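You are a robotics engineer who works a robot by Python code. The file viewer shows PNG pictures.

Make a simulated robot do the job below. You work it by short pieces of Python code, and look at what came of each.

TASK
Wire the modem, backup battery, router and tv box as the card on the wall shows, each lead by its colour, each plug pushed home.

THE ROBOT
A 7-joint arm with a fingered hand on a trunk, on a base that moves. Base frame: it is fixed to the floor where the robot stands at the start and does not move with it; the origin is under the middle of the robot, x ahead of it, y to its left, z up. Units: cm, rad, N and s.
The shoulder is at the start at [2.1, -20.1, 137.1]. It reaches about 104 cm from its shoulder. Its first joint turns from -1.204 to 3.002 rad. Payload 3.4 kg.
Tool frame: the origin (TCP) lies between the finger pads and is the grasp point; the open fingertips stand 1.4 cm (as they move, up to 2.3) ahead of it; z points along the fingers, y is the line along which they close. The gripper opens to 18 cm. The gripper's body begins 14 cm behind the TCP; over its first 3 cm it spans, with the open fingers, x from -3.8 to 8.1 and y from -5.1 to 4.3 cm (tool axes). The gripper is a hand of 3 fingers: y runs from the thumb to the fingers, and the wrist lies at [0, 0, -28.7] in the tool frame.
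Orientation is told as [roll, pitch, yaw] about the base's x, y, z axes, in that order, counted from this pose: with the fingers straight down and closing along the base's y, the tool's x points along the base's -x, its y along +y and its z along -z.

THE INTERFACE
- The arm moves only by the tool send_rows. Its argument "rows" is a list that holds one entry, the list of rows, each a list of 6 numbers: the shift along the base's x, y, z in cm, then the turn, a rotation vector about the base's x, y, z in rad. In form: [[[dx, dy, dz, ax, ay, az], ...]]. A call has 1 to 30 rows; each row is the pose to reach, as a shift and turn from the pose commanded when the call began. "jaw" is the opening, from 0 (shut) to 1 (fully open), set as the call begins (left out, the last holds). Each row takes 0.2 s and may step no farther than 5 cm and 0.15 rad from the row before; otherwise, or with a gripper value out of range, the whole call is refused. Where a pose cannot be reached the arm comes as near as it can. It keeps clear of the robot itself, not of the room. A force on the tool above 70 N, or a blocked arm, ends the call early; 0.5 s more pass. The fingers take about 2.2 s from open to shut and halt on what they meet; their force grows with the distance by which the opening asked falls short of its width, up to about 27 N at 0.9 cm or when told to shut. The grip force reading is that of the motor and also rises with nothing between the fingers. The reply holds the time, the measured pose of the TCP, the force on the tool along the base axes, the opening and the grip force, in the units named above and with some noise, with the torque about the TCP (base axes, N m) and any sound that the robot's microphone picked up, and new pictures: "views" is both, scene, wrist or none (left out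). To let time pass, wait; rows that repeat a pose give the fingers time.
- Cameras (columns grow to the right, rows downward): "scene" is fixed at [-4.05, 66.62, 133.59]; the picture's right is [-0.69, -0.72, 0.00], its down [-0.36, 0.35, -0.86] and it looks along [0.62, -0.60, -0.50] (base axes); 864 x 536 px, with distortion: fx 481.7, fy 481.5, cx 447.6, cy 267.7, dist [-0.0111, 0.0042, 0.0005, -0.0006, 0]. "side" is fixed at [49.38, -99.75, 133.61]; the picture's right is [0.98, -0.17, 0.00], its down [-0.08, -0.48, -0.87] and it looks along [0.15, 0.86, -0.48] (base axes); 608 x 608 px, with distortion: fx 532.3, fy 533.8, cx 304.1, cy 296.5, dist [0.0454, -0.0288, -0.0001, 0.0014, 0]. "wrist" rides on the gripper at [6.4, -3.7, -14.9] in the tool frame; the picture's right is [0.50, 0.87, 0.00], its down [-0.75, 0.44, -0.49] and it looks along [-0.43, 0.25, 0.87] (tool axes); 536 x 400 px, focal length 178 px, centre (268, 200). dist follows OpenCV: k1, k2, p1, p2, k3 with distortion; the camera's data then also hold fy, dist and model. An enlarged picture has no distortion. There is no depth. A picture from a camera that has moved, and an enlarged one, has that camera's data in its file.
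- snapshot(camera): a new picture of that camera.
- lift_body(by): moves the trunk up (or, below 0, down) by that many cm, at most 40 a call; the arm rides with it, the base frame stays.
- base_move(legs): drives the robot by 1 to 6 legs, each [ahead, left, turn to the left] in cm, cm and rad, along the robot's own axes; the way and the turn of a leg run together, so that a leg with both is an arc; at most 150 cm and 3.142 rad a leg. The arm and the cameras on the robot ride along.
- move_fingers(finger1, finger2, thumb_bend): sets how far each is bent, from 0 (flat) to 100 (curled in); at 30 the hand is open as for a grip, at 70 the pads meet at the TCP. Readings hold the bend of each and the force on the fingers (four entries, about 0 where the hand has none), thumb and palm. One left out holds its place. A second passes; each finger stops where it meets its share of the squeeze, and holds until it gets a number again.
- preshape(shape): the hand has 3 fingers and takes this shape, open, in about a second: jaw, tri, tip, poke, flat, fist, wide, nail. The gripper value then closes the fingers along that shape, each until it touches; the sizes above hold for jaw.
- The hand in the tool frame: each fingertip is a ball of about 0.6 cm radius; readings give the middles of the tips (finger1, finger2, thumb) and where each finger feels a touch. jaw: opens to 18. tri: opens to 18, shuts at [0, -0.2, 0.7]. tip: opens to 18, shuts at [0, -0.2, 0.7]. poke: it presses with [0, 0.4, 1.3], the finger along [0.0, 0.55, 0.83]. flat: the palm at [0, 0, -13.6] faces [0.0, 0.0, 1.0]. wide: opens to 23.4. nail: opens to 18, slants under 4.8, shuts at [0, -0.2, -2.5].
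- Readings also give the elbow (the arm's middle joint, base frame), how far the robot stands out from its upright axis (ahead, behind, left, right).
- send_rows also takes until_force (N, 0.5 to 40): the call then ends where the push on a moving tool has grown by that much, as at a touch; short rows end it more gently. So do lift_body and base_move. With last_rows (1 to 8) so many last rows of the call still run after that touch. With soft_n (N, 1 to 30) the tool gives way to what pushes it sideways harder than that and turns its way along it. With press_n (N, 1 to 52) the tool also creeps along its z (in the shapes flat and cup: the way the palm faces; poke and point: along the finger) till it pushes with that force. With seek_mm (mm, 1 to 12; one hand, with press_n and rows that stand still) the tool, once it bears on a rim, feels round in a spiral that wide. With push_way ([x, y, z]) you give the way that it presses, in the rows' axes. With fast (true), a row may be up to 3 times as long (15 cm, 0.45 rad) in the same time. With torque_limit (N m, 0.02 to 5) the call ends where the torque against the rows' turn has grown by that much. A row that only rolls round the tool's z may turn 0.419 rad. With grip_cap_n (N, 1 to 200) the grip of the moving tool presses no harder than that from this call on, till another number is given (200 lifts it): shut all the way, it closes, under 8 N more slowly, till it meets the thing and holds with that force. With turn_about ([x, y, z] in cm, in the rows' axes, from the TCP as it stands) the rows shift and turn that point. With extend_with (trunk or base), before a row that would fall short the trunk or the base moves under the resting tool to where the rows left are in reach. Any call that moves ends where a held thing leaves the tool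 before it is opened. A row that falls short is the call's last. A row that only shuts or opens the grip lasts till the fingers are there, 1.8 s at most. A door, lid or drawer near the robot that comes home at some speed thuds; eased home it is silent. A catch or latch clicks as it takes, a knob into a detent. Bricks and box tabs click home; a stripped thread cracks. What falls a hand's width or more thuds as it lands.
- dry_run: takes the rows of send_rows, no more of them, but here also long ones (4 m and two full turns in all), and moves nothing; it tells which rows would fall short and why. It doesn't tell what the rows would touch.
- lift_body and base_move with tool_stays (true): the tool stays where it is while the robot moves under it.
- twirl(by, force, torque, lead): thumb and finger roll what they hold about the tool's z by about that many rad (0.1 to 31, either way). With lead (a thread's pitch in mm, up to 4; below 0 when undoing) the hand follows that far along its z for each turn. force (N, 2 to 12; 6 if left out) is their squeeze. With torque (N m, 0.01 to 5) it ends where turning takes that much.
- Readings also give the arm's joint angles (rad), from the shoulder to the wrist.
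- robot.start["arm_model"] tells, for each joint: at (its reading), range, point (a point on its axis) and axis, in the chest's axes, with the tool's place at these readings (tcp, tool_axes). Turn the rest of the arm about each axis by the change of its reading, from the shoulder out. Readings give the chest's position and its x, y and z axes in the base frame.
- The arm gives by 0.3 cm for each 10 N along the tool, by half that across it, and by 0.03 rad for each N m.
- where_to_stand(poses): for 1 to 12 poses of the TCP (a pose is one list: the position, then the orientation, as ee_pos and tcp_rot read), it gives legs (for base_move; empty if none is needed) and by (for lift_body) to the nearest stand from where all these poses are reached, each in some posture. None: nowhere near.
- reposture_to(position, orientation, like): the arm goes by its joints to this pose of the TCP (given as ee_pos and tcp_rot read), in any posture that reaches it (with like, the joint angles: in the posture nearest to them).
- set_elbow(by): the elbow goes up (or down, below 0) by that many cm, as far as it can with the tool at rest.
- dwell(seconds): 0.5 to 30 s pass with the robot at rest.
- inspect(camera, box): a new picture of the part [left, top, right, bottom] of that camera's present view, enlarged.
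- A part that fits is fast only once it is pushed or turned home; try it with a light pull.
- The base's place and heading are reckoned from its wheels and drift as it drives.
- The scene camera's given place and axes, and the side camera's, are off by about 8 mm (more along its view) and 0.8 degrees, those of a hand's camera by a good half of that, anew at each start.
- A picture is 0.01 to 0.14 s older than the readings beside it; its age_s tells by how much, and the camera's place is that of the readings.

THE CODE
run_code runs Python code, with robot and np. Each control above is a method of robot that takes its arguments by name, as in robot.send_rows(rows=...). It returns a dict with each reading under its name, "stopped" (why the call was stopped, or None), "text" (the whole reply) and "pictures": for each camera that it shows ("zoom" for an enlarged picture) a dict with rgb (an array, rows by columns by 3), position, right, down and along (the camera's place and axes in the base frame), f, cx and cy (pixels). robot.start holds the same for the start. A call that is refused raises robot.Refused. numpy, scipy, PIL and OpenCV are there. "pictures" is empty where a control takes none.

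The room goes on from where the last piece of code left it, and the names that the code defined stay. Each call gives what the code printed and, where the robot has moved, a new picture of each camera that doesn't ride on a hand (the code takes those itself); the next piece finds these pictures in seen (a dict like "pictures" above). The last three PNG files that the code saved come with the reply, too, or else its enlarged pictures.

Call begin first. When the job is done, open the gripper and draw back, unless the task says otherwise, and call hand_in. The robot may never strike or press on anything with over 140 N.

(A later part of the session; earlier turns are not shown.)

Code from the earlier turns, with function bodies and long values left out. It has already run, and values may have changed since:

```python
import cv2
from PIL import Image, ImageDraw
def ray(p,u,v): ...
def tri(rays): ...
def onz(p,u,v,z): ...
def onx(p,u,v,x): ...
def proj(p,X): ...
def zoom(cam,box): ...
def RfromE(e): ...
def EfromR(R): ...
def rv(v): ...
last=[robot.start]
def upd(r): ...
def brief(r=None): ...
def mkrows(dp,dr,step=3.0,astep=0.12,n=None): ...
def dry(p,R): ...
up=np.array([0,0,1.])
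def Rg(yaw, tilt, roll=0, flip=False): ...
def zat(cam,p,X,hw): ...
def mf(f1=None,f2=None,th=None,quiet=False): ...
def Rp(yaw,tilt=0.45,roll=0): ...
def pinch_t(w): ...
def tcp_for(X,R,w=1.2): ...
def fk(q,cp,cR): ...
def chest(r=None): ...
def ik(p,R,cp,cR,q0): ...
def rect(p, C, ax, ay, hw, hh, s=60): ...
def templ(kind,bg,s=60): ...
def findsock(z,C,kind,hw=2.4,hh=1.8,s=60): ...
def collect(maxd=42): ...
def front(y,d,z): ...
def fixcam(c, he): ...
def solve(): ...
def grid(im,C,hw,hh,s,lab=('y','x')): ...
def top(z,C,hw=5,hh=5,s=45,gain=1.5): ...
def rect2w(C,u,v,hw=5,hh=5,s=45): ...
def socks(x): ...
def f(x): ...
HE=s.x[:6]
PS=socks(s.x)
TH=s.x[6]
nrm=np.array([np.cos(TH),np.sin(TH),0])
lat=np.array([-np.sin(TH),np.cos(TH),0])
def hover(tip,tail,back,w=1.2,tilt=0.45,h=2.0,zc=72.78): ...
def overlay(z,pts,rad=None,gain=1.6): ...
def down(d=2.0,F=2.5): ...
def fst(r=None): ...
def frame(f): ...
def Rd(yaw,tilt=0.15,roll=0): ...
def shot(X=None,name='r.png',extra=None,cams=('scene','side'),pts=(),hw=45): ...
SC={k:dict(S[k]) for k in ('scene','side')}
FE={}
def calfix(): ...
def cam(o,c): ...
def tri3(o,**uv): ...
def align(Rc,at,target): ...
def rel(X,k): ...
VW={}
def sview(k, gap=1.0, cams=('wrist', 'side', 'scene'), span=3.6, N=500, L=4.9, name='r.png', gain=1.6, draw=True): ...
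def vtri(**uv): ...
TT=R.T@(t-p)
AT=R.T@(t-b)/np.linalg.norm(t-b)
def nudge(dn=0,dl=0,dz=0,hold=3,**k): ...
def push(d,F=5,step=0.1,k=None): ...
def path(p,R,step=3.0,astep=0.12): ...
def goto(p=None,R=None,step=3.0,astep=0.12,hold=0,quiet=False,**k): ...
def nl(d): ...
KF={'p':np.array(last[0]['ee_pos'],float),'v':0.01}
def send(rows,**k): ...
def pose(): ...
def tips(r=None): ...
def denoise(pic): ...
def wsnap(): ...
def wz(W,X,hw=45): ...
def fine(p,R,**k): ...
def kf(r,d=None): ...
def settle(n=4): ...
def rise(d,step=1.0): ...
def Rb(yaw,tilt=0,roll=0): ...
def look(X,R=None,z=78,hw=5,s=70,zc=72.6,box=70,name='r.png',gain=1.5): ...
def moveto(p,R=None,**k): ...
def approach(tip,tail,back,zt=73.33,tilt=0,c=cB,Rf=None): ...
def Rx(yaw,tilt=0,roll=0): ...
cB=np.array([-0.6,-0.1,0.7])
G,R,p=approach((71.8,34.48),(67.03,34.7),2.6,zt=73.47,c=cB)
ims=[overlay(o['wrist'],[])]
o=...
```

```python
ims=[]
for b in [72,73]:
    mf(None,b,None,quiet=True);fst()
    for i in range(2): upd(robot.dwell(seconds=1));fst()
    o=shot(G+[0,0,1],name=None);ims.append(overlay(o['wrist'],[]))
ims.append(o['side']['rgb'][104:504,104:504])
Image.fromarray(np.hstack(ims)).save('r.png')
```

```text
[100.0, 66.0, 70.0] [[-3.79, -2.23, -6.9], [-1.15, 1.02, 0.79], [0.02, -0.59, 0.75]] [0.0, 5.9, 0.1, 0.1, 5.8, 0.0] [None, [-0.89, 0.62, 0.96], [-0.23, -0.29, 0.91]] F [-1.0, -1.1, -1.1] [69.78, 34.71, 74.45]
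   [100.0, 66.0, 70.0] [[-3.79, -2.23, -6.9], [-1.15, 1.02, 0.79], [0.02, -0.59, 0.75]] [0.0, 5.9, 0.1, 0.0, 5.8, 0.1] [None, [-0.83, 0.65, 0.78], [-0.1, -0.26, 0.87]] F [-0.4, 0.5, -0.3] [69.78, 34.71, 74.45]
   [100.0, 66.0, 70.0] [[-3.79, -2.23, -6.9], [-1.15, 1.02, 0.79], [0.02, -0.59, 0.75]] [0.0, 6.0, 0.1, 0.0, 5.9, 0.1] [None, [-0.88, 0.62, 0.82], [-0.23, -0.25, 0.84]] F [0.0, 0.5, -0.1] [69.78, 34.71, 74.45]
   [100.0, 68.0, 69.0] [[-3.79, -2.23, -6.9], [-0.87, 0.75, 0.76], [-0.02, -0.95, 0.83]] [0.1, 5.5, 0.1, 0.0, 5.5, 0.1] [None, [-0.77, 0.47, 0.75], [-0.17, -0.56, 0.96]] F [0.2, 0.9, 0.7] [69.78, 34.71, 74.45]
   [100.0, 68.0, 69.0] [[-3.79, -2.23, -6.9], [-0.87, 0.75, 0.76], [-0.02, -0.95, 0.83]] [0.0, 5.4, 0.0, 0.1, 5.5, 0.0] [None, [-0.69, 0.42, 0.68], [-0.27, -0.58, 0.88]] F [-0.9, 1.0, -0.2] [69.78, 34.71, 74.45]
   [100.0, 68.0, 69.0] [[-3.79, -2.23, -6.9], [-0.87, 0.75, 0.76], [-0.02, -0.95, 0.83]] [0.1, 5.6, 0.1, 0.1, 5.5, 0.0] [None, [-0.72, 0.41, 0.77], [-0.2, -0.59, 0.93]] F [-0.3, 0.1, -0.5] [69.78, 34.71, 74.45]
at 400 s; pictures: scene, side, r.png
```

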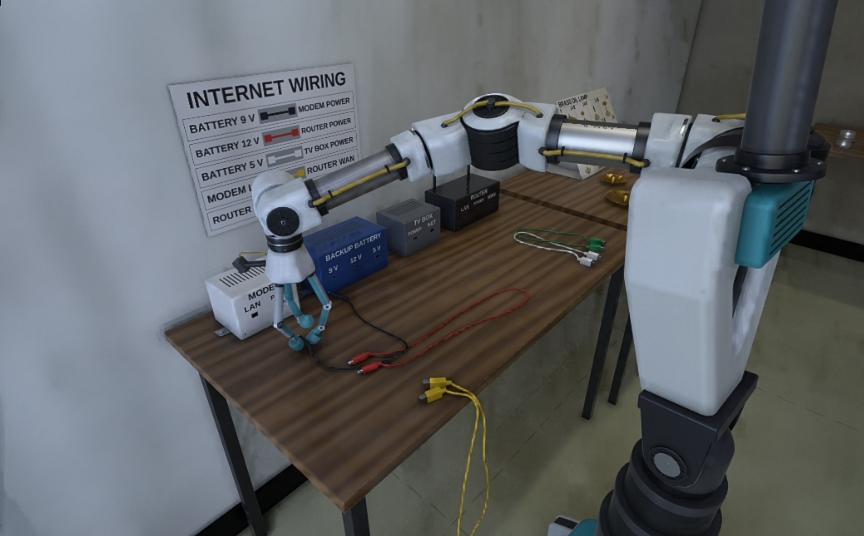

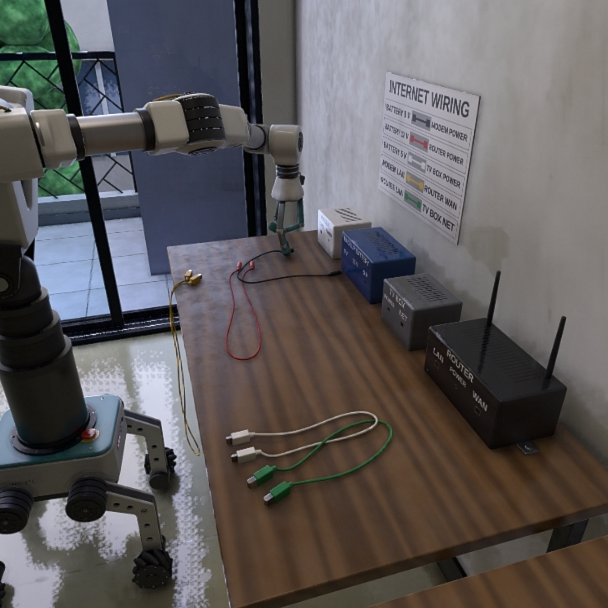

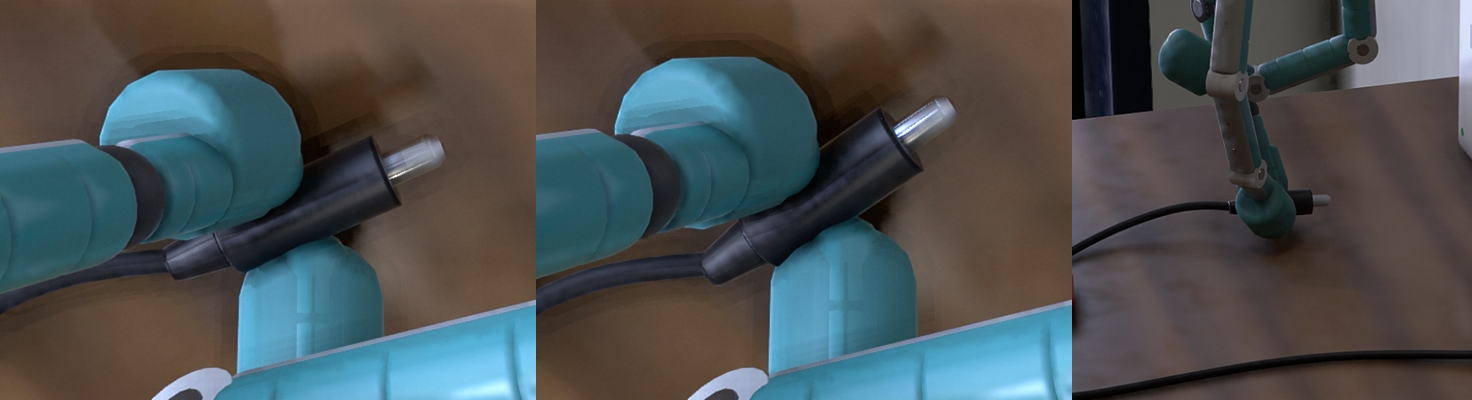

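```python
def inhand(t,b):
    global TT,AT
    p,R=pose();TT=R.T@(t-p);AT=R.T@(t-b)/np.linalg.norm(t-b);print('tip',TT,'dir',AT,'len',round(float(np.linalg.norm(t-b)),2))
t,e1=tri3(o,wrist=(415,103),side=(1330,200));b,e2=tri3(o,wrist=(172,270),side=(1229,208));print(t,e1,b,e2);inhand(t,b)
RI=align(pose()[1],AT,nrm);print(EfromR(RI))
X=PS['modemPWR']+1.8*lat-[0,0,1.0]
moveto(X-3*nrm-RI@TT,RI,step=1);settle(2);moveto(X-0.5*nrm-RI@TT,RI,step=0.5);print(last[0]['joint angles'])
def Fn(r=None):
    r=r or last[0];F=np.array(r.get('mean force',r['force']));return nl(F)
def creep(n,d=0.1,Fmax=4,F0=0,vec=None):
    for i in range(n):
        row=list(map(float,np.r_[d*nrm if vec is None else vec,0,0,0]));r=send([row]*3)
        F=Fn();snd=[l for l in r['text'].split('\n') if 'sound' in l or 'heard' in l or 'click' in l]
        print(round((i+1)*d,2),'F',F,r['fingertips'][1:],[r['finger forces'][j] for j in (0,1,4)],r['stopped'] or '',snd or '')
        if r['stopped'] or np.linalg.norm(F)>Fmax: break
    return r
creep(12,0.1,4.5);o=shot(X-2*nrm)
```

```text
[71.9  34.66 73.45] [0.02, 0.02] [67.19 34.42 73.52] [0.0, 0.0]
tip [1.88 0.98 1.02] dir [0.92 0.38 0.01] len 4.72
[ 0.01  0.01 -2.64]
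['out of reach, approached as far as the arm can: row 6 (row 6: joint 2 at its end (1 is at the shoulder); short by 0.7 cm and 0.0 rad)']
t 401.8 p [74.69, 34.14, 76.36] e [0.004, 0.015, -2.65] F [1.0, 0.2, -1.1] w 7.25 gf 5.5 ff [0.1, 5.4, 0.1, 0.0, 5.4, 0.0] stop None
['out of reach, approached as far as the arm can: row 2 (row 2: joint 2 at its end (1 is at the shoulder); short by 0.4 cm and 0.0 rad)']
WARNING off target [-2.69 -0.33 -0.34]
t 404.7 p [74.95, 34.05, 76.3] e [0.004, 0.015, -2.65] F [0.6, -0.1, 0.6] w 7.25 gf 5.5 ff [0.0, 5.4, 0.1, 0.1, 5.4, 0.0] stop None
[1.599, -0.412, -1.656, 0.538, 1.543, -1.449, 2.032]
0.1 F [-0.16 -0.12 -0.38] [[-0.87, 0.75, 0.76], [-0.02, -0.95, 0.83]] [0.0, 5.4, 5.3]  
0.2 F [ 0.11  0.08 -0.18] [[-0.87, 0.75, 0.76], [-0.02, -0.95, 0.83]] [0.0, 5.5, 5.4]  
0.3 F [-0.31  0.29 -0.47] [[-0.87, 0.75, 0.76], [-0.02, -0.95, 0.83]] [0.0, 5.3, 5.4]  
0.4 F [0.24 0.05 0.  ] [[-0.87, 0.75, 0.76], [-0.02, -0.95, 0.83]] [0.1, 5.3, 5.3]  
0.5 F [-0.05  0.23  0.01] [[-0.87, 0.75, 0.76], [-0.02, -0.95, 0.83]] [0.0, 5.3, 5.3]  
0.6 F [ 0.16  0.25 -0.43] [[-0.87, 0.75, 0.76], [-0.02, -0.95, 0.83]] [0.0, 5.4, 5.4]  
0.7 F [-0.07  0.01  0.55] [[-0.87, 0.75, 0.76], [-0.02, -0.95, 0.83]] [0.0, 5.4, 5.3]  
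0.8 F [-0.22  0.13 -0.04] [[-0.87, 0.75, 0.76], [-0.02, -0.95, 0.83]] [0.1, 5.5, 5.3]  
0.9 F [-0.16 -0.5  -0.43] [[-0.87, 0.75, 0.76], [-0.02, -0.95, 0.83]] [0.0, 5.4, 5.2]  
1.0 F [-0.29 -0.02 -0.07] [[-0.87, 0.75, 0.76], [-0.02, -0.95, 0.83]] [0.0, 5.4, 5.4]  
1.1 F [-0.18  0.14  0.1 ] [[-0.87, 0.75, 0.76], [-0.02, -0.95, 0.83]] [0.1, 5.4, 5.4]  
1.2 F [-0.52 -0.05  0.08] [[-0.87, 0.75, 0.76], [-0.02, -0.95, 0.83]] [0.2, 5.4, 5.4]
at 414 s; pictures: scene, side, r.png
```

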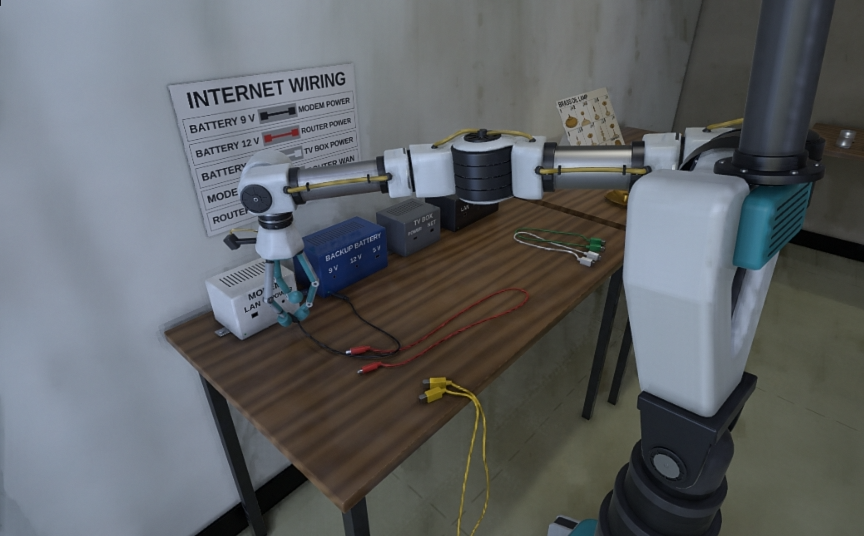

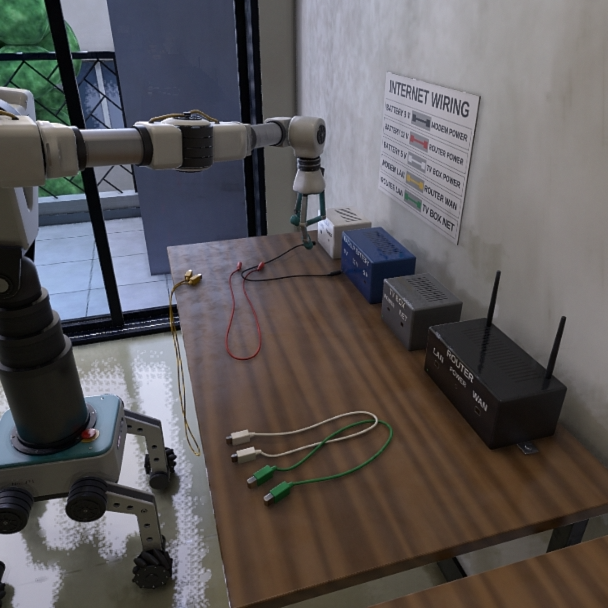

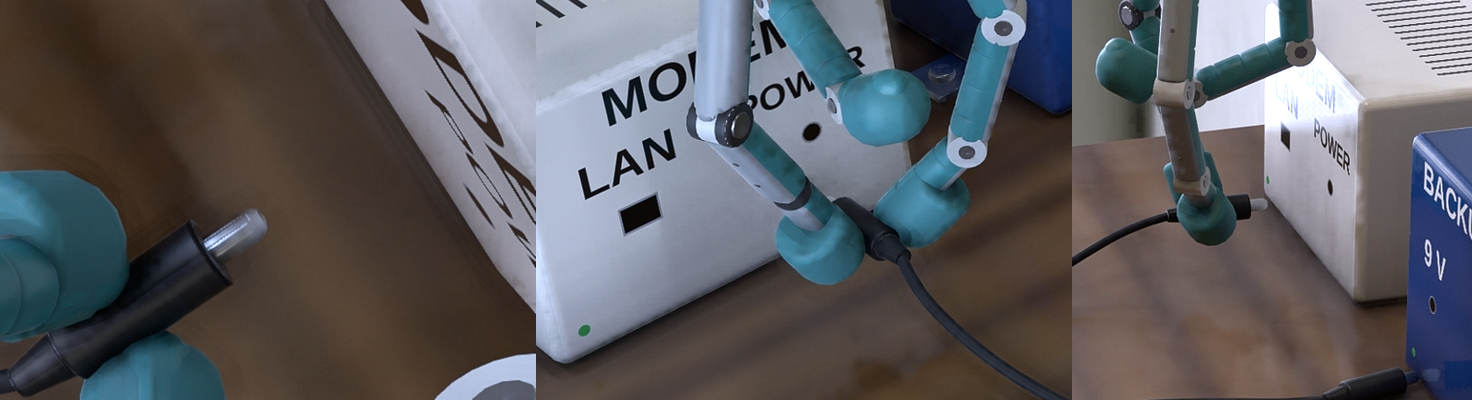

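```python
moveto(pose()[0]-5*nrm+[0,0,1],None,step=1)
for nm,(u,v) in {'wheelL':(162,487),'wheelR':(158,588)}.items(): print(nm,onz(SC['side'],u,v,0))
print('leg',onz(SC['scene'],355,505,68),onz(SC['scene'],355,535,60))
print('yellow loop',onx(SC['side'],197,455,37),onx(SC['side'],197,455,38))
print(last[0]['robot x, y, heading'],last[0]['stands out'])
cp,cR=chest()
for off in [(4,6),(6,6),(6,8)]:
  for X in [PS['modemLAN']-1*nrm,PS['modemPWR']-1*nrm,PS['b9']-1*nrm,PS['b5']-nrm,PS['tvN']-nrm,PS['rLAN']-nrm]:
    x,e=ik(X+[0,0,1],RI,cp+[off[0]+2.2,off[1],-4],rv([0,0.055,0])@cR,np.array([1.6,0,-1.6,1.2,1.5,-1.5,2]));print(off,X[:2],x,round(e,2))
```

```text
t 416.8 p [70.76, 33.24, 77.47] e [-0.003, 0.029, -2.648] F [-0.1, 0.5, 0.2] w 7.25 gf 5.7 ff [0.0, 5.2, 0.0, 0.0, 5.3, 0.1] stop None
wheelL [27.12 25.49  0.  ]
wheelR [27.9  -7.94  0.  ]
leg [37.18 44.86 68.  ] [37.98 45.17 60.  ]
yellow loop [ 37.    48.41 -10.88] [38.   36.54  0.64]
[5.74, 12.55, -0.001] [70.5, 28.2, 29.1, 27.0]
(4, 6) [78.77 39.03] [ 1.71 -0.21 -1.56  0.96  1.5  -1.55  2.23] 0.0
(4, 6) [79.47 32.58] [ 1.7  -0.02 -1.54  1.17  1.49 -1.56  2.26] 0.0
(4, 6) [80.9  19.47] [ 1.7   0.28 -1.55  1.4   1.5  -1.55  2.19] 0.0
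(4, 6) [82.31  6.57] [ 1.7   0.51 -1.54  1.47  1.51 -1.55  2.02] 0.0
(4, 6) [ 84.45 -13.06] [ 1.71  0.74 -1.55  1.32  1.53 -1.53  1.65] 0.0
(4, 6) [ 85.99 -27.13] [ 1.71  0.74 -1.53  0.94  1.54 -1.53  1.26] 0.0
(6, 6) [78.77 39.03] [ 1.71 -0.16 -1.56  1.09  1.5  -1.55  2.32] 0.0
(6, 6) [79.47 32.58] [ 1.7   0.02 -1.55  1.28  1.49 -1.56  2.33] 0.0
(6, 6) [80.9  19.47] [ 1.7   0.31 -1.55  1.5   1.5  -1.56  2.25] 0.0
(6, 6) [82.31  6.57] [ 1.7   0.55 -1.54  1.57  1.5  -1.55  2.08] 0.0
(6, 6) [ 84.45 -13.06] [ 1.71  0.79 -1.55  1.42  1.53 -1.53  1.7 ] 0.0
(6, 6) [ 85.99 -27.13] [ 1.71  0.83 -1.56  1.09  1.55 -1.52  1.33] 0.0
(6, 8) [78.77 39.03] [ 1.7  -0.1  -1.55  1.17  1.49 -1.56  2.33] 0.0
(6, 8) [79.47 32.58] [ 1.7   0.07 -1.54  1.33  1.49 -1.57  2.33] 0.0
(6, 8) [80.9  19.47] [ 1.7   0.36 -1.55  1.53  1.5  -1.56  2.23] 0.0
(6, 8) [82.31  6.57] [ 1.7   0.59 -1.55  1.57  1.51 -1.54  2.05] 0.0
(6, 8) [ 84.45 -13.06] [ 1.71  0.81 -1.56  1.4   1.54 -1.52  1.65] 0.0
(6, 8) [ 85.99 -27.13] [ 1.71  0.82 -1.55  1.03  1.55 -1.52  1.27] 0.0
at 417 s; pictures: scene, side
```

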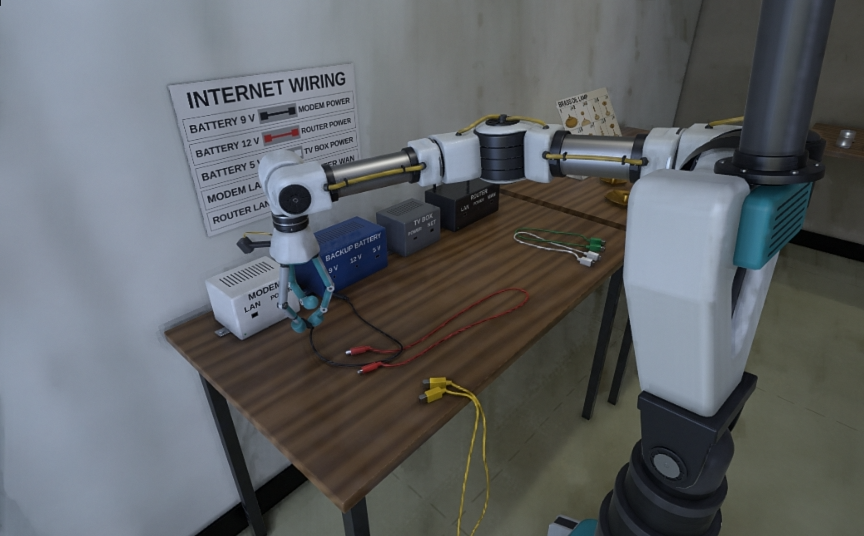

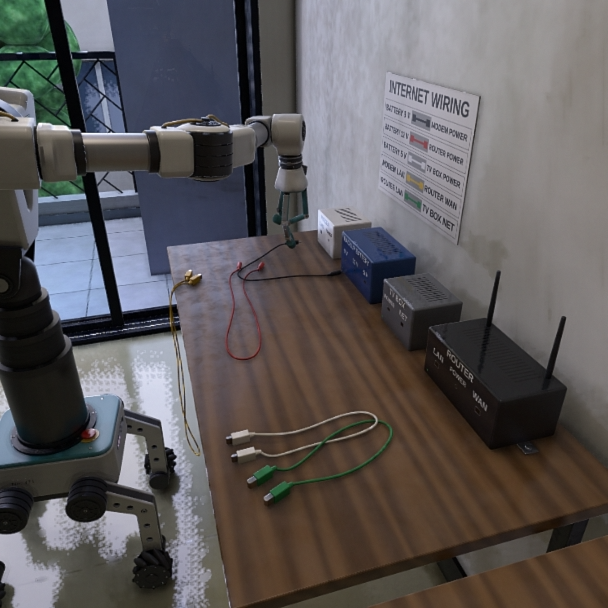

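```python
r=upd(robot.base_move(legs=[[5,6,0]],tool_stays=True));brief();fst()
r=upd(robot.lift_body(by=-4,tool_stays=True));print(r['text']);kf(r)
settle(4);brief()
```

```text
t 419.2 p [70.89, 32.96, 77.53] e [-0.003, 0.031, -2.65] F [0.2, -0.5, 0.0] w 7.25 gf 5.0 ff [0.0, 5.2, 0.1, 0.0, 5.3, 0.0] stop None
   [100.0, 68.0, 69.0] [[-3.79, -2.23, -6.9], [-0.87, 0.75, 0.76], [-0.02, -0.95, 0.83]] [0.0, 5.2, 0.1, 0.0, 5.3, 0.0] [None, [-0.6, 0.43, 0.73], [-0.18, -0.62, 0.91]] F [0.2, -0.5, 0.0] [70.89, 32.96, 77.53]
time_s: 420.7
ee_pos: [70.89, 33.05, 77.49]
tcp_rot: [-0.003, 0.031, -2.649]
force: [0.1, -0.3, 0.1]
wrist_torque: [0.02, 0.0, -0.01]
gripper_width: 7.25
gripper_force: 5.4
shape: fingers
bend: [100.0, 68.0, 69.0]
finger forces: [0.0, 5.4, 0.0, 0.1, 5.2, 0.0]
fingertips: [[-3.79, -2.23, -6.9], [-0.87, 0.75, 0.76], [-0.02, -0.95, 0.83]]
touch: [-, [-0.71, 0.34, 0.74], [-0.19, -0.62, 0.85]]
joint angles: [1.728, 0.089, -1.597, 1.585, 1.504, -1.524, 2.574]
elbow: [56.9, -1.92, 107.27]
trunk travel left (down, up): [-19.9, 34.4]
robot x, y, heading: [10.72, 18.43, 0.0]
stands out: [65.5, 28.5, 26.5, 27.5]
chest position: [16.98, 18.43, 109.31]
chest axes: [[0.9804, -0.0036, -0.1971], [0.004, 1.0, 0.0015], [0.1971, -0.0023, 0.9804]]
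t 423.3 p [70.81, 33.09, 77.47] e [-0.003, 0.03, -2.649] F [-0.3, 0.1, -0.5] w 7.25 gf 5.4 ff [0.0, 5.2, 0.0, 0.0, 5.2, 0.0] stop None
at 423 s; pictures: scene, side
```

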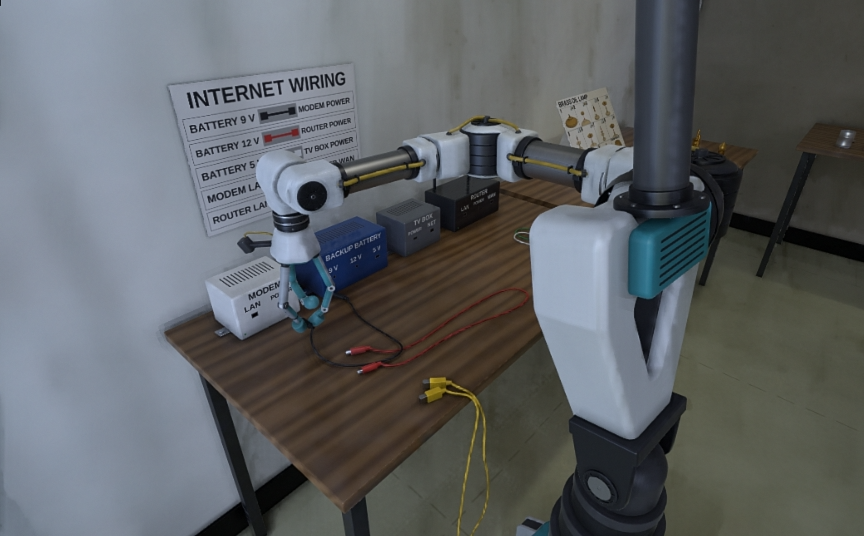

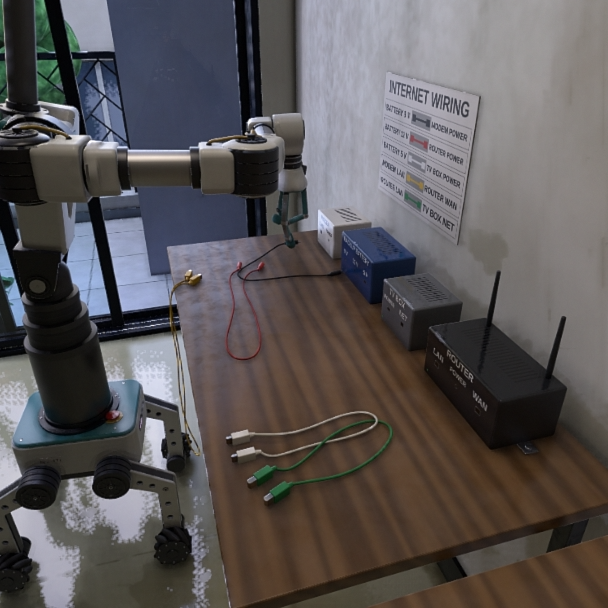

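```python
def pview(L=4.72,cams=('wrist','side','scene'),span=3.6,N=500,name='r.png',gain=1.6,Xc=None,marks=None):
    p,R=pose();t=p+R@TT;a=R@AT;b=t-L*a
    if Xc is None: Xc=(t+b)/2
    W=wsnap();ims=[];VW.clear()
    for j,c in enumerate(cams):
        z=wz(W,Xc,48) if c=='wrist' else zat(c,SC[c],Xc,72 if c=='scene' else 50)
        cc=fixcam(z,HE if c=='wrist' else FE[c])
        al=Xc-cc['position'];D=np.linalg.norm(al);al/=D
        ri=(a-al*(a@al)) if c=='wrist' else np.cross(al,up);ri/=np.linalg.norm(ri);dn=np.cross(al,ri)
        v=dict(position=cc['position'],right=ri,down=dn,along=al,f=N/2/span*D,cx=N/2-.5,cy=N/2-.5)
        im=rect(cc,Xc,ri,-dn,span,span,N/2/span+1e-6)[:N,:N]
        im=np.ascontiguousarray(np.clip(255*(im/255.*gain)**0.85,0,255).astype(np.uint8))
        for X in ((t,b) if marks is None else marks): cv2.drawMarker(im,tuple(int(round(x)) for x in proj(v,X)),(255,0,0),cv2.MARKER_CROSS,9,1)
        VW[c]=(v,j*N);ims.append(im)
    Image.fromarray(np.hstack(ims)).save(name)
goto(None,RI);settle(2);pview()
```

```text
t 423.9 p [70.71, 33.13, 77.45] e [0.007, 0.017, -2.642] F [0.1, 0.2, -0.4] w 7.25 gf 4.9 ff [0.0, 5.3, 0.0, 0.1, 5.2, 0.0] stop None
at 426 s; pictures: scene, side, r.png
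```

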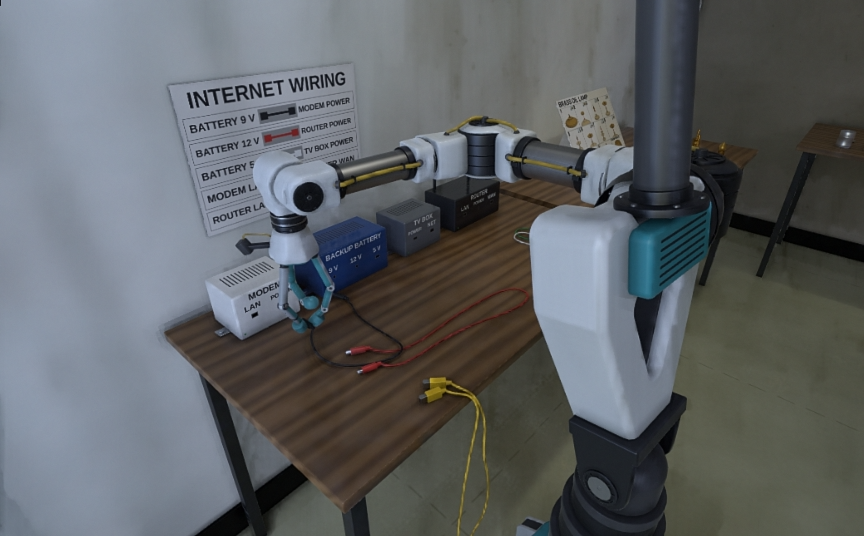

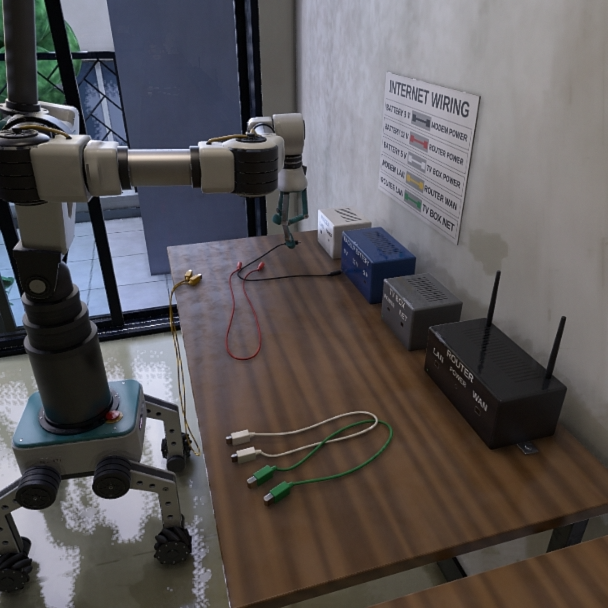

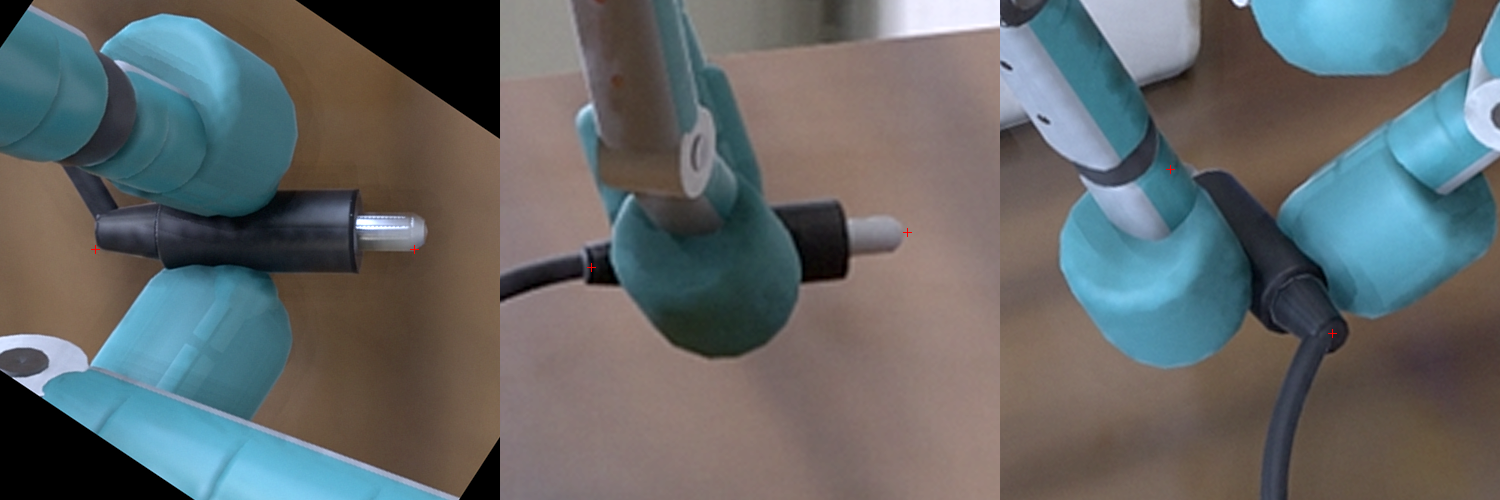

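```python
for i in range(6):
    r=send([[0,0,0.3*(-1)**i,0,0,0]]);r=upd(robot.dwell(seconds=0.5))
    W=robot.snapshot(camera='wrist')['pictures']['wrist'];z=zoom('wrist',[220,150,310,217]);R=RfromE(r['tcp_rot'])
    A=np.array([W['right'],W['down'],W['along']])@R
    print(R.T@(W['position']-np.array(r['ee_pos'])),R.T@(z['position']-np.array(r['ee_pos'])),R.T@(W['position']-KF['p']),np.round(A[0],4),np.round(A[2],4),r['tcp_rot'])
```

```text
[  6.28  -3.73 -14.89] [  6.28  -3.73 -14.89] [  6.34  -3.67 -14.79] [0.5  0.87 0.  ] [-0.43  0.25  0.87] [0.009, 0.017, -2.642]
[  6.52  -3.79 -14.86] [  6.52  -3.79 -14.86] [  6.5   -3.7  -14.82] [0.5  0.86 0.  ] [-0.43  0.25  0.87] [0.009, 0.017, -2.642]
[  6.38  -3.7  -14.87] [  6.38  -3.7  -14.87] [  6.37  -3.76 -14.89] [ 0.5   0.87 -0.  ] [-0.43  0.25  0.87] [0.009, 0.017, -2.642]
[  6.4   -3.58 -14.8 ] [  6.4   -3.58 -14.8 ] [  6.34  -3.6  -14.89] [0.5  0.86 0.  ] [-0.43  0.25  0.87] [0.009, 0.017, -2.642]
[  6.26  -3.55 -14.93] [  6.26  -3.55 -14.93] [  6.36  -3.6  -14.94] [0.5  0.87 0.  ] [-0.43  0.25  0.87] [0.009, 0.017, -2.642]
[  6.3   -3.68 -14.92] [  6.3   -3.68 -14.92] [  6.41  -3.68 -14.97] [0.5  0.87 0.  ] [-0.43  0.25  0.87] [0.009, 0.017, -2.642]
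at 432 s; pictures: scene, side, 654_zoom.png, 658_zoom.png, 662_zoom.png
```

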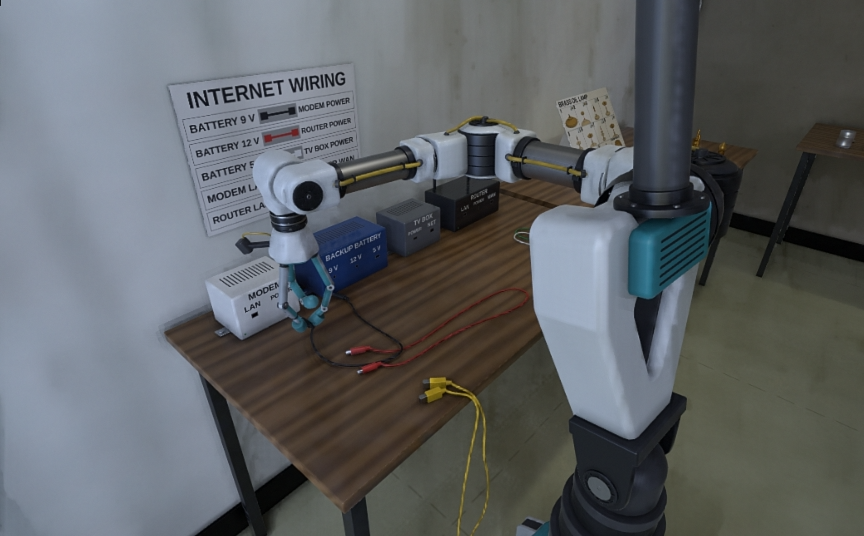

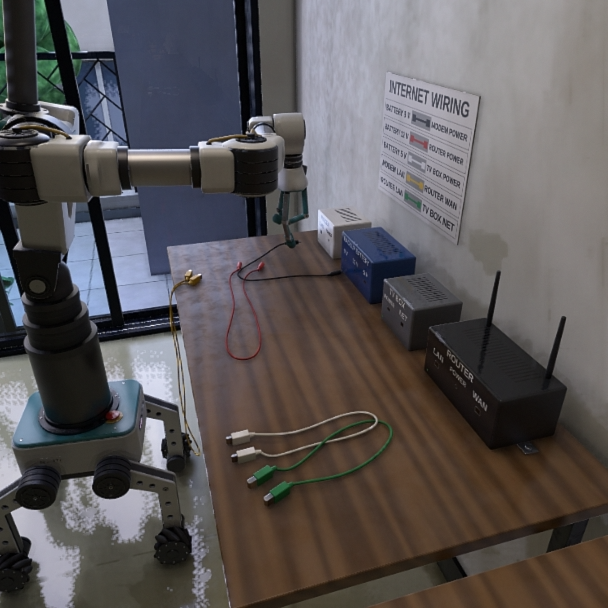

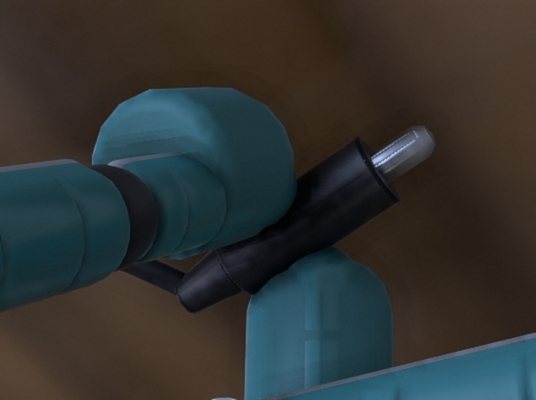

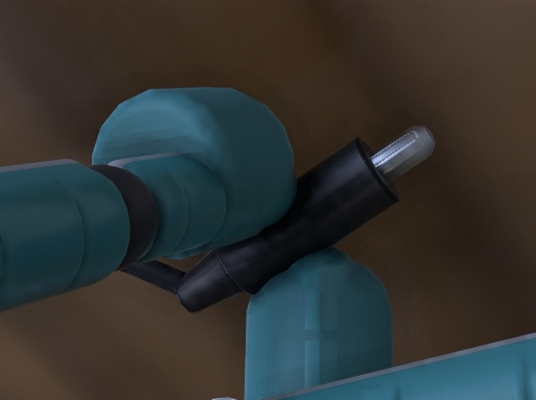

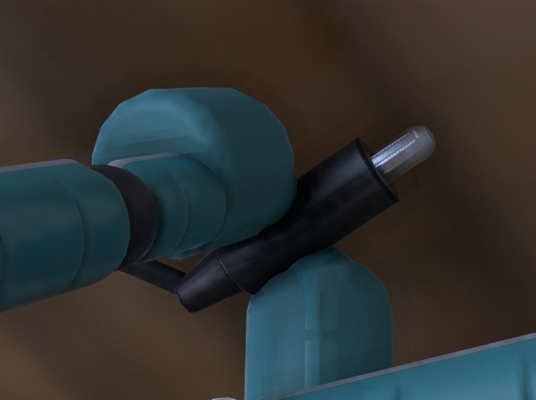

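```python
CAMT=np.array([6.38,-3.68,-14.88])
def denoise(pic):
    pic=dict(pic);p,R=pose();pic['position']=p+R@CAMT;return pic
X=PS['modemPWR']+1.8*lat-[0,0,1.0]
moveto(X-3*nrm-RI@TT,RI,step=1);settle(2);moveto(X-0.6*nrm-RI@TT,RI,step=0.5);print(last[0]['joint angles'])
creep(14,0.1,4.5);pview()
```

```text
t 433.5 p [75.09, 34.1, 76.63] e [0.004, 0.008, -2.633] F [-0.3, 0.3, 0.8] w 7.25 gf 5.3 ff [0.1, 5.2, 0.0, 0.1, 5.3, 0.1] stop None
t 436.4 p [77.4, 34.46, 76.57] e [0.001, 0.009, -2.642] F [0.6, -0.6, 0.5] w 7.25 gf 5.2 ff [0.1, 5.1, 0.1, 0.0, 5.1, 0.1] stop None
[1.717, -0.056, -1.595, 1.211, 1.522, -1.529, 2.335]
0.1 F [ 0.16  0.1  -0.78] [[-0.87, 0.75, 0.76], [0.03, -0.92, 0.82]] [0.0, 5.2, 5.0]  
0.2 F [-0.37 -0.03 -0.15] [[-0.87, 0.75, 0.76], [0.03, -0.92, 0.82]] [0.0, 5.3, 5.1]  
0.3 F [-0.12 -0.05 -0.24] [[-0.87, 0.75, 0.76], [0.03, -0.92, 0.82]] [0.0, 5.2, 5.1]  
0.4 F [-0.44 -0.07 -0.37] [[-0.87, 0.75, 0.76], [0.03, -0.92, 0.82]] [0.0, 5.2, 5.1]  
0.5 F [-0.3  -0.47  0.  ] [[-0.87, 0.75, 0.76], [0.03, -0.92, 0.82]] [0.1, 5.1, 5.1]  
0.6 F [ 0.54 -0.13 -0.15] [[-0.87, 0.75, 0.76], [0.03, -0.92, 0.82]] [0.0, 5.2, 5.0]  
0.7 F [ 0.23  0.34 -0.5 ] [[-0.87, 0.75, 0.76], [0.03, -0.92, 0.82]] [0.1, 5.2, 5.0]  
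0.8 F [-0.14  0.07  0.11] [[-0.83, 0.76, 0.75], [0.03, -0.92, 0.82]] [0.0, 5.2, 5.1]  
0.9 F [-1.63  0.31  0.21] [[-0.83, 0.76, 0.75], [0.02, -0.98, 0.81]] [0.2, 5.1, 5.1]  
1.0 F [-2.84  0.56  0.43] [[-0.83, 0.76, 0.75], [0.02, -0.98, 0.81]] [0.5, 5.1, 5.2]  
1.1 F [-4.03  0.06  0.34] [[-1.02, 0.65, 0.7], [0.02, -0.98, 0.81]] [0.6, 5.1, 5.2]  
1.2 F [-5.24  0.88  1.01] [[-1.04, 0.61, 0.73], [0.02, -0.98, 0.81]] [0.7, 4.8, 5.3]
at 445 s; pictures: scene, side, r.png
```

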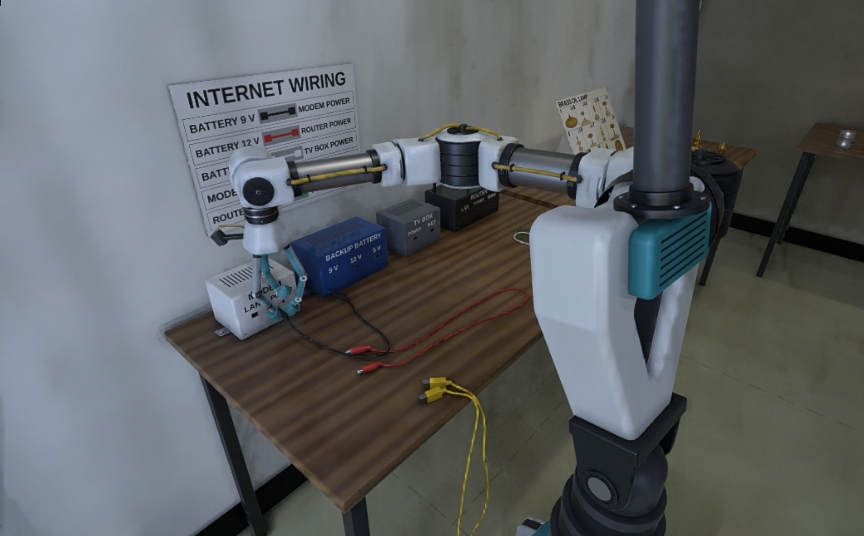

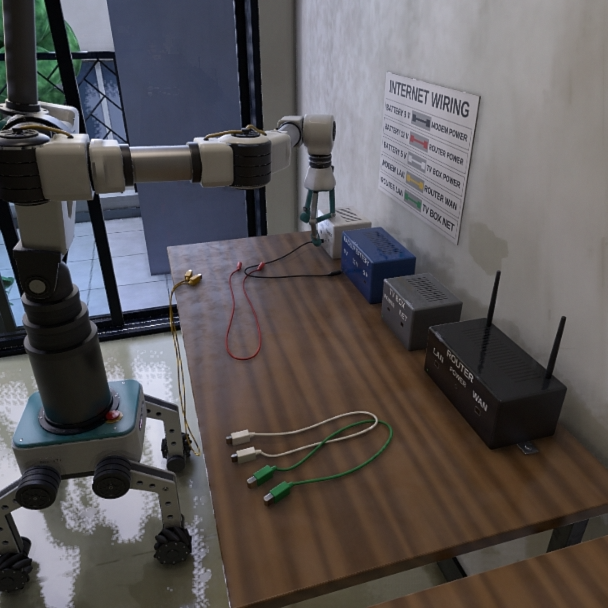

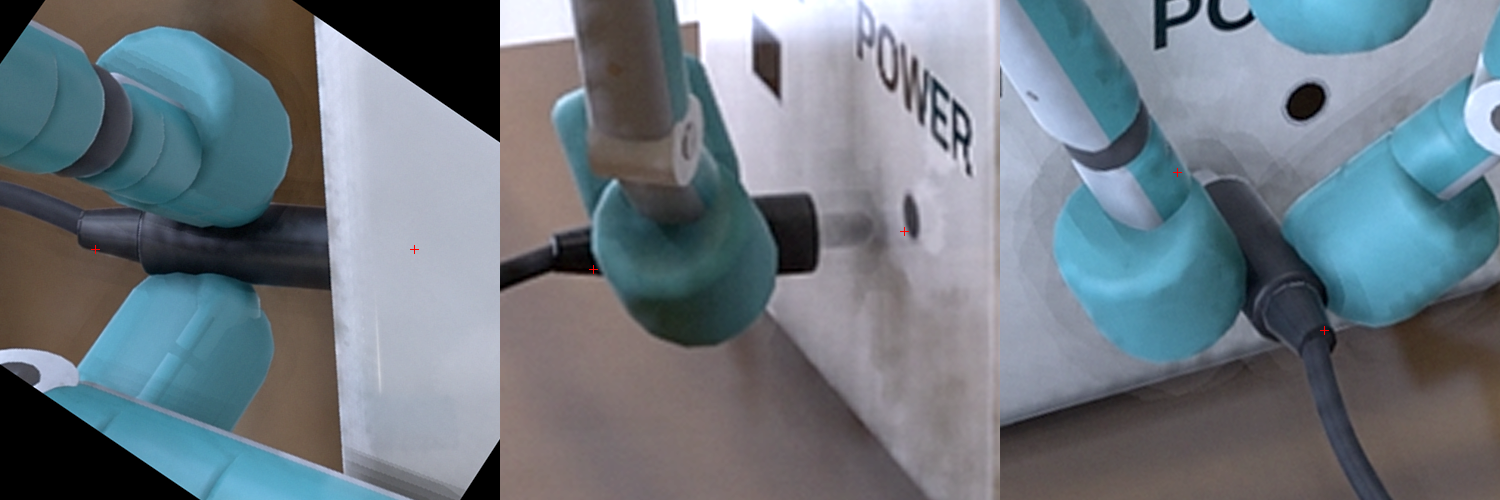

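```python
send(mkrows(-2.2*nrm,[0,0,0],step=0.3));fst()
K='modemPWR'
moveto(PS[K]-2.5*nrm-RI@TT,RI,step=0.5);settle(2)
sview(K,2.6,L=4.75,span=4.2)
```

```text
[100.0, 68.0, 70.0] [[-3.83, -2.22, -6.99], [-0.95, 0.68, 0.71], [-0.04, -0.87, 0.7]] [0.0, 5.1, 0.0, 0.0, 5.0, 0.0] [None, [-0.82, 0.39, 0.77], [-0.22, -0.54, 0.83]] F [-0.1, -1.1, 0.0] [76.59, 34.15, 76.66]
t 449.1 p [75.94, 32.28, 77.73] e [0.01, 0.014, -2.643] F [0.5, -0.3, -0.6] w 7.27 gf 5.3 ff [0.0, 4.9, 0.0, 0.1, 4.9, 0.1] stop None
wrist socket seen at [-0.    0.6  -0.64] 0.1 False
side socket seen at [-0.   -0.03  0.03] 0.98 True
scene socket seen at [-0.   -0.42  0.27] 0.41 False
at 451 s; pictures: scene, side, r.png
```

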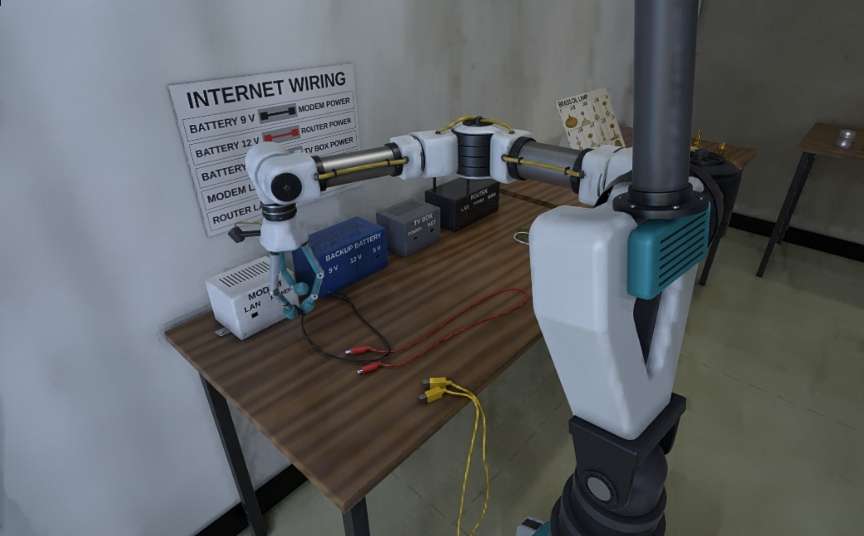

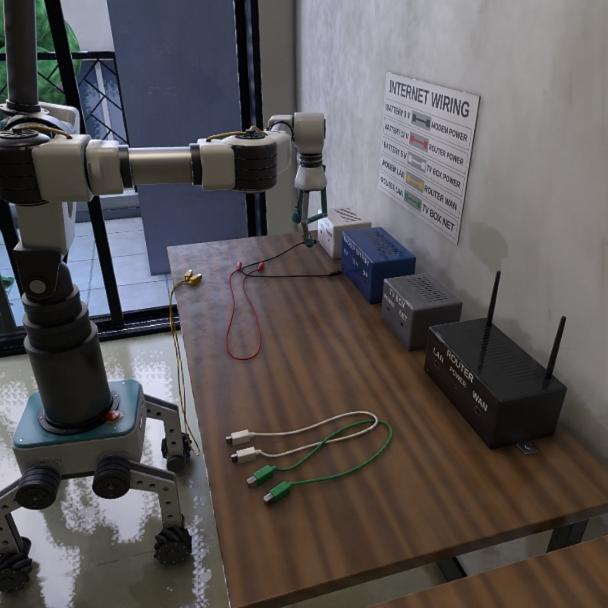

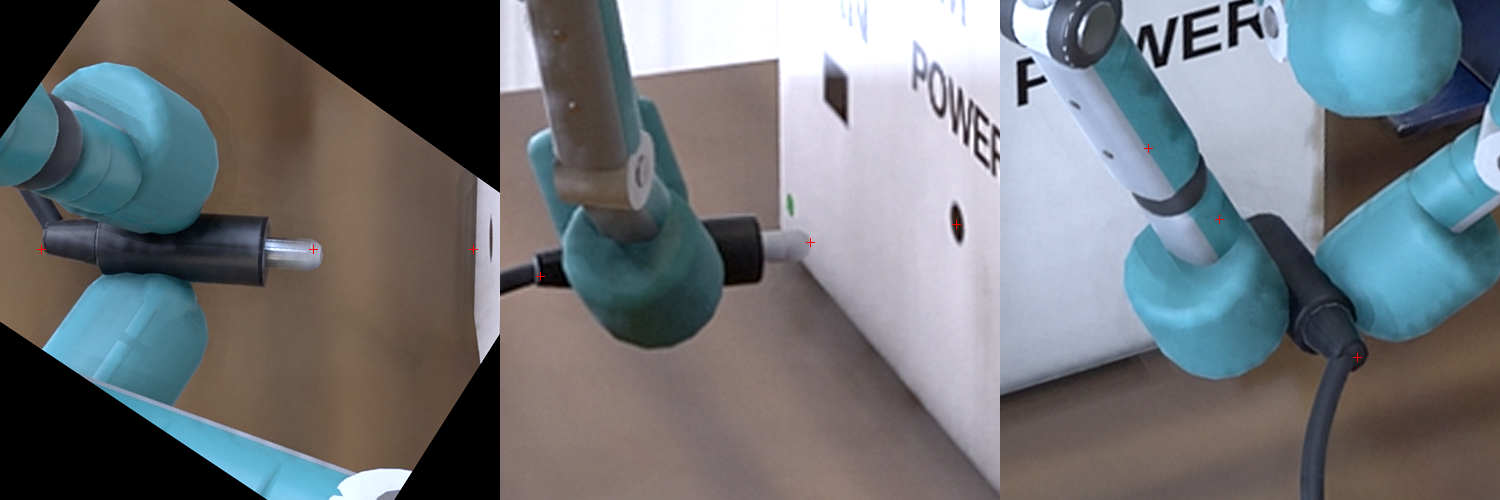

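```python
def meas(K,tipuv,tailuv,sock=None,tipL=None):
    sock=sock or {}
    def rays(uv):
        out=[]
        for c,(u,v) in uv.items():
            V,x0=VW[c];a,d=ray(V,u-x0,v)
            if c in sock:
                a2,d2=ray(V,sock[c][0]-x0,sock[c][1]);e=PS[K]-a2;a=a+e-d2*(e@d2)
            out.append((a,d))
        return out
    t,e1=tri(rays(tipuv));b,e2=tri(rays(tailuv));a=(t-b)/np.linalg.norm(t-b)
    print('tip',rel(t,K),e1,'tail',rel(b,K),e2,'yaw,pitch deg',np.degrees([np.arctan2(a@lat,a@nrm),np.arcsin(a[2])]));inhand(t,b);return t,b
t,b=meas(K,dict(wrist=(323,256),side=(811,243)),dict(wrist=(44,235),side=(537,271),scene=(1353,357)),dict(wrist=(492,241),side=(958,223)))
RI=align(pose()[1],AT,nrm);moveto(PS[K]-2.0*nrm-RI@TT,RI,step=0.3,hold=1)
sview(K,2.0,L=4.75,span=4.2)
```

```text
tip [-2.71 -0.24  0.08] [0.01, 0.01] tail [-7.46  0.12  0.07] [0.08, 0.07, 0.02] yaw,pitch deg [-4.37  0.04]
tip [1.59 1.09 0.97] dir [0.89 0.45 0.02] len 4.76
t 452.1 p [76.58, 32.45, 77.56] e [0.007, 0.011, -2.566] F [-0.5, 1.2, 0.5] w 7.27 gf 5.0 ff [0.1, 5.0, 0.1, 0.1, 4.9, 0.1] stop None
wrist socket seen at [-0.    0.31 -0.18] 0.05 False
side socket seen at [ 0.   -0.02  0.02] 0.97 True
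scene socket seen at [ 0.   -0.6  -0.78] 0.49 False
at 453 s; pictures: scene, side, r.png
```

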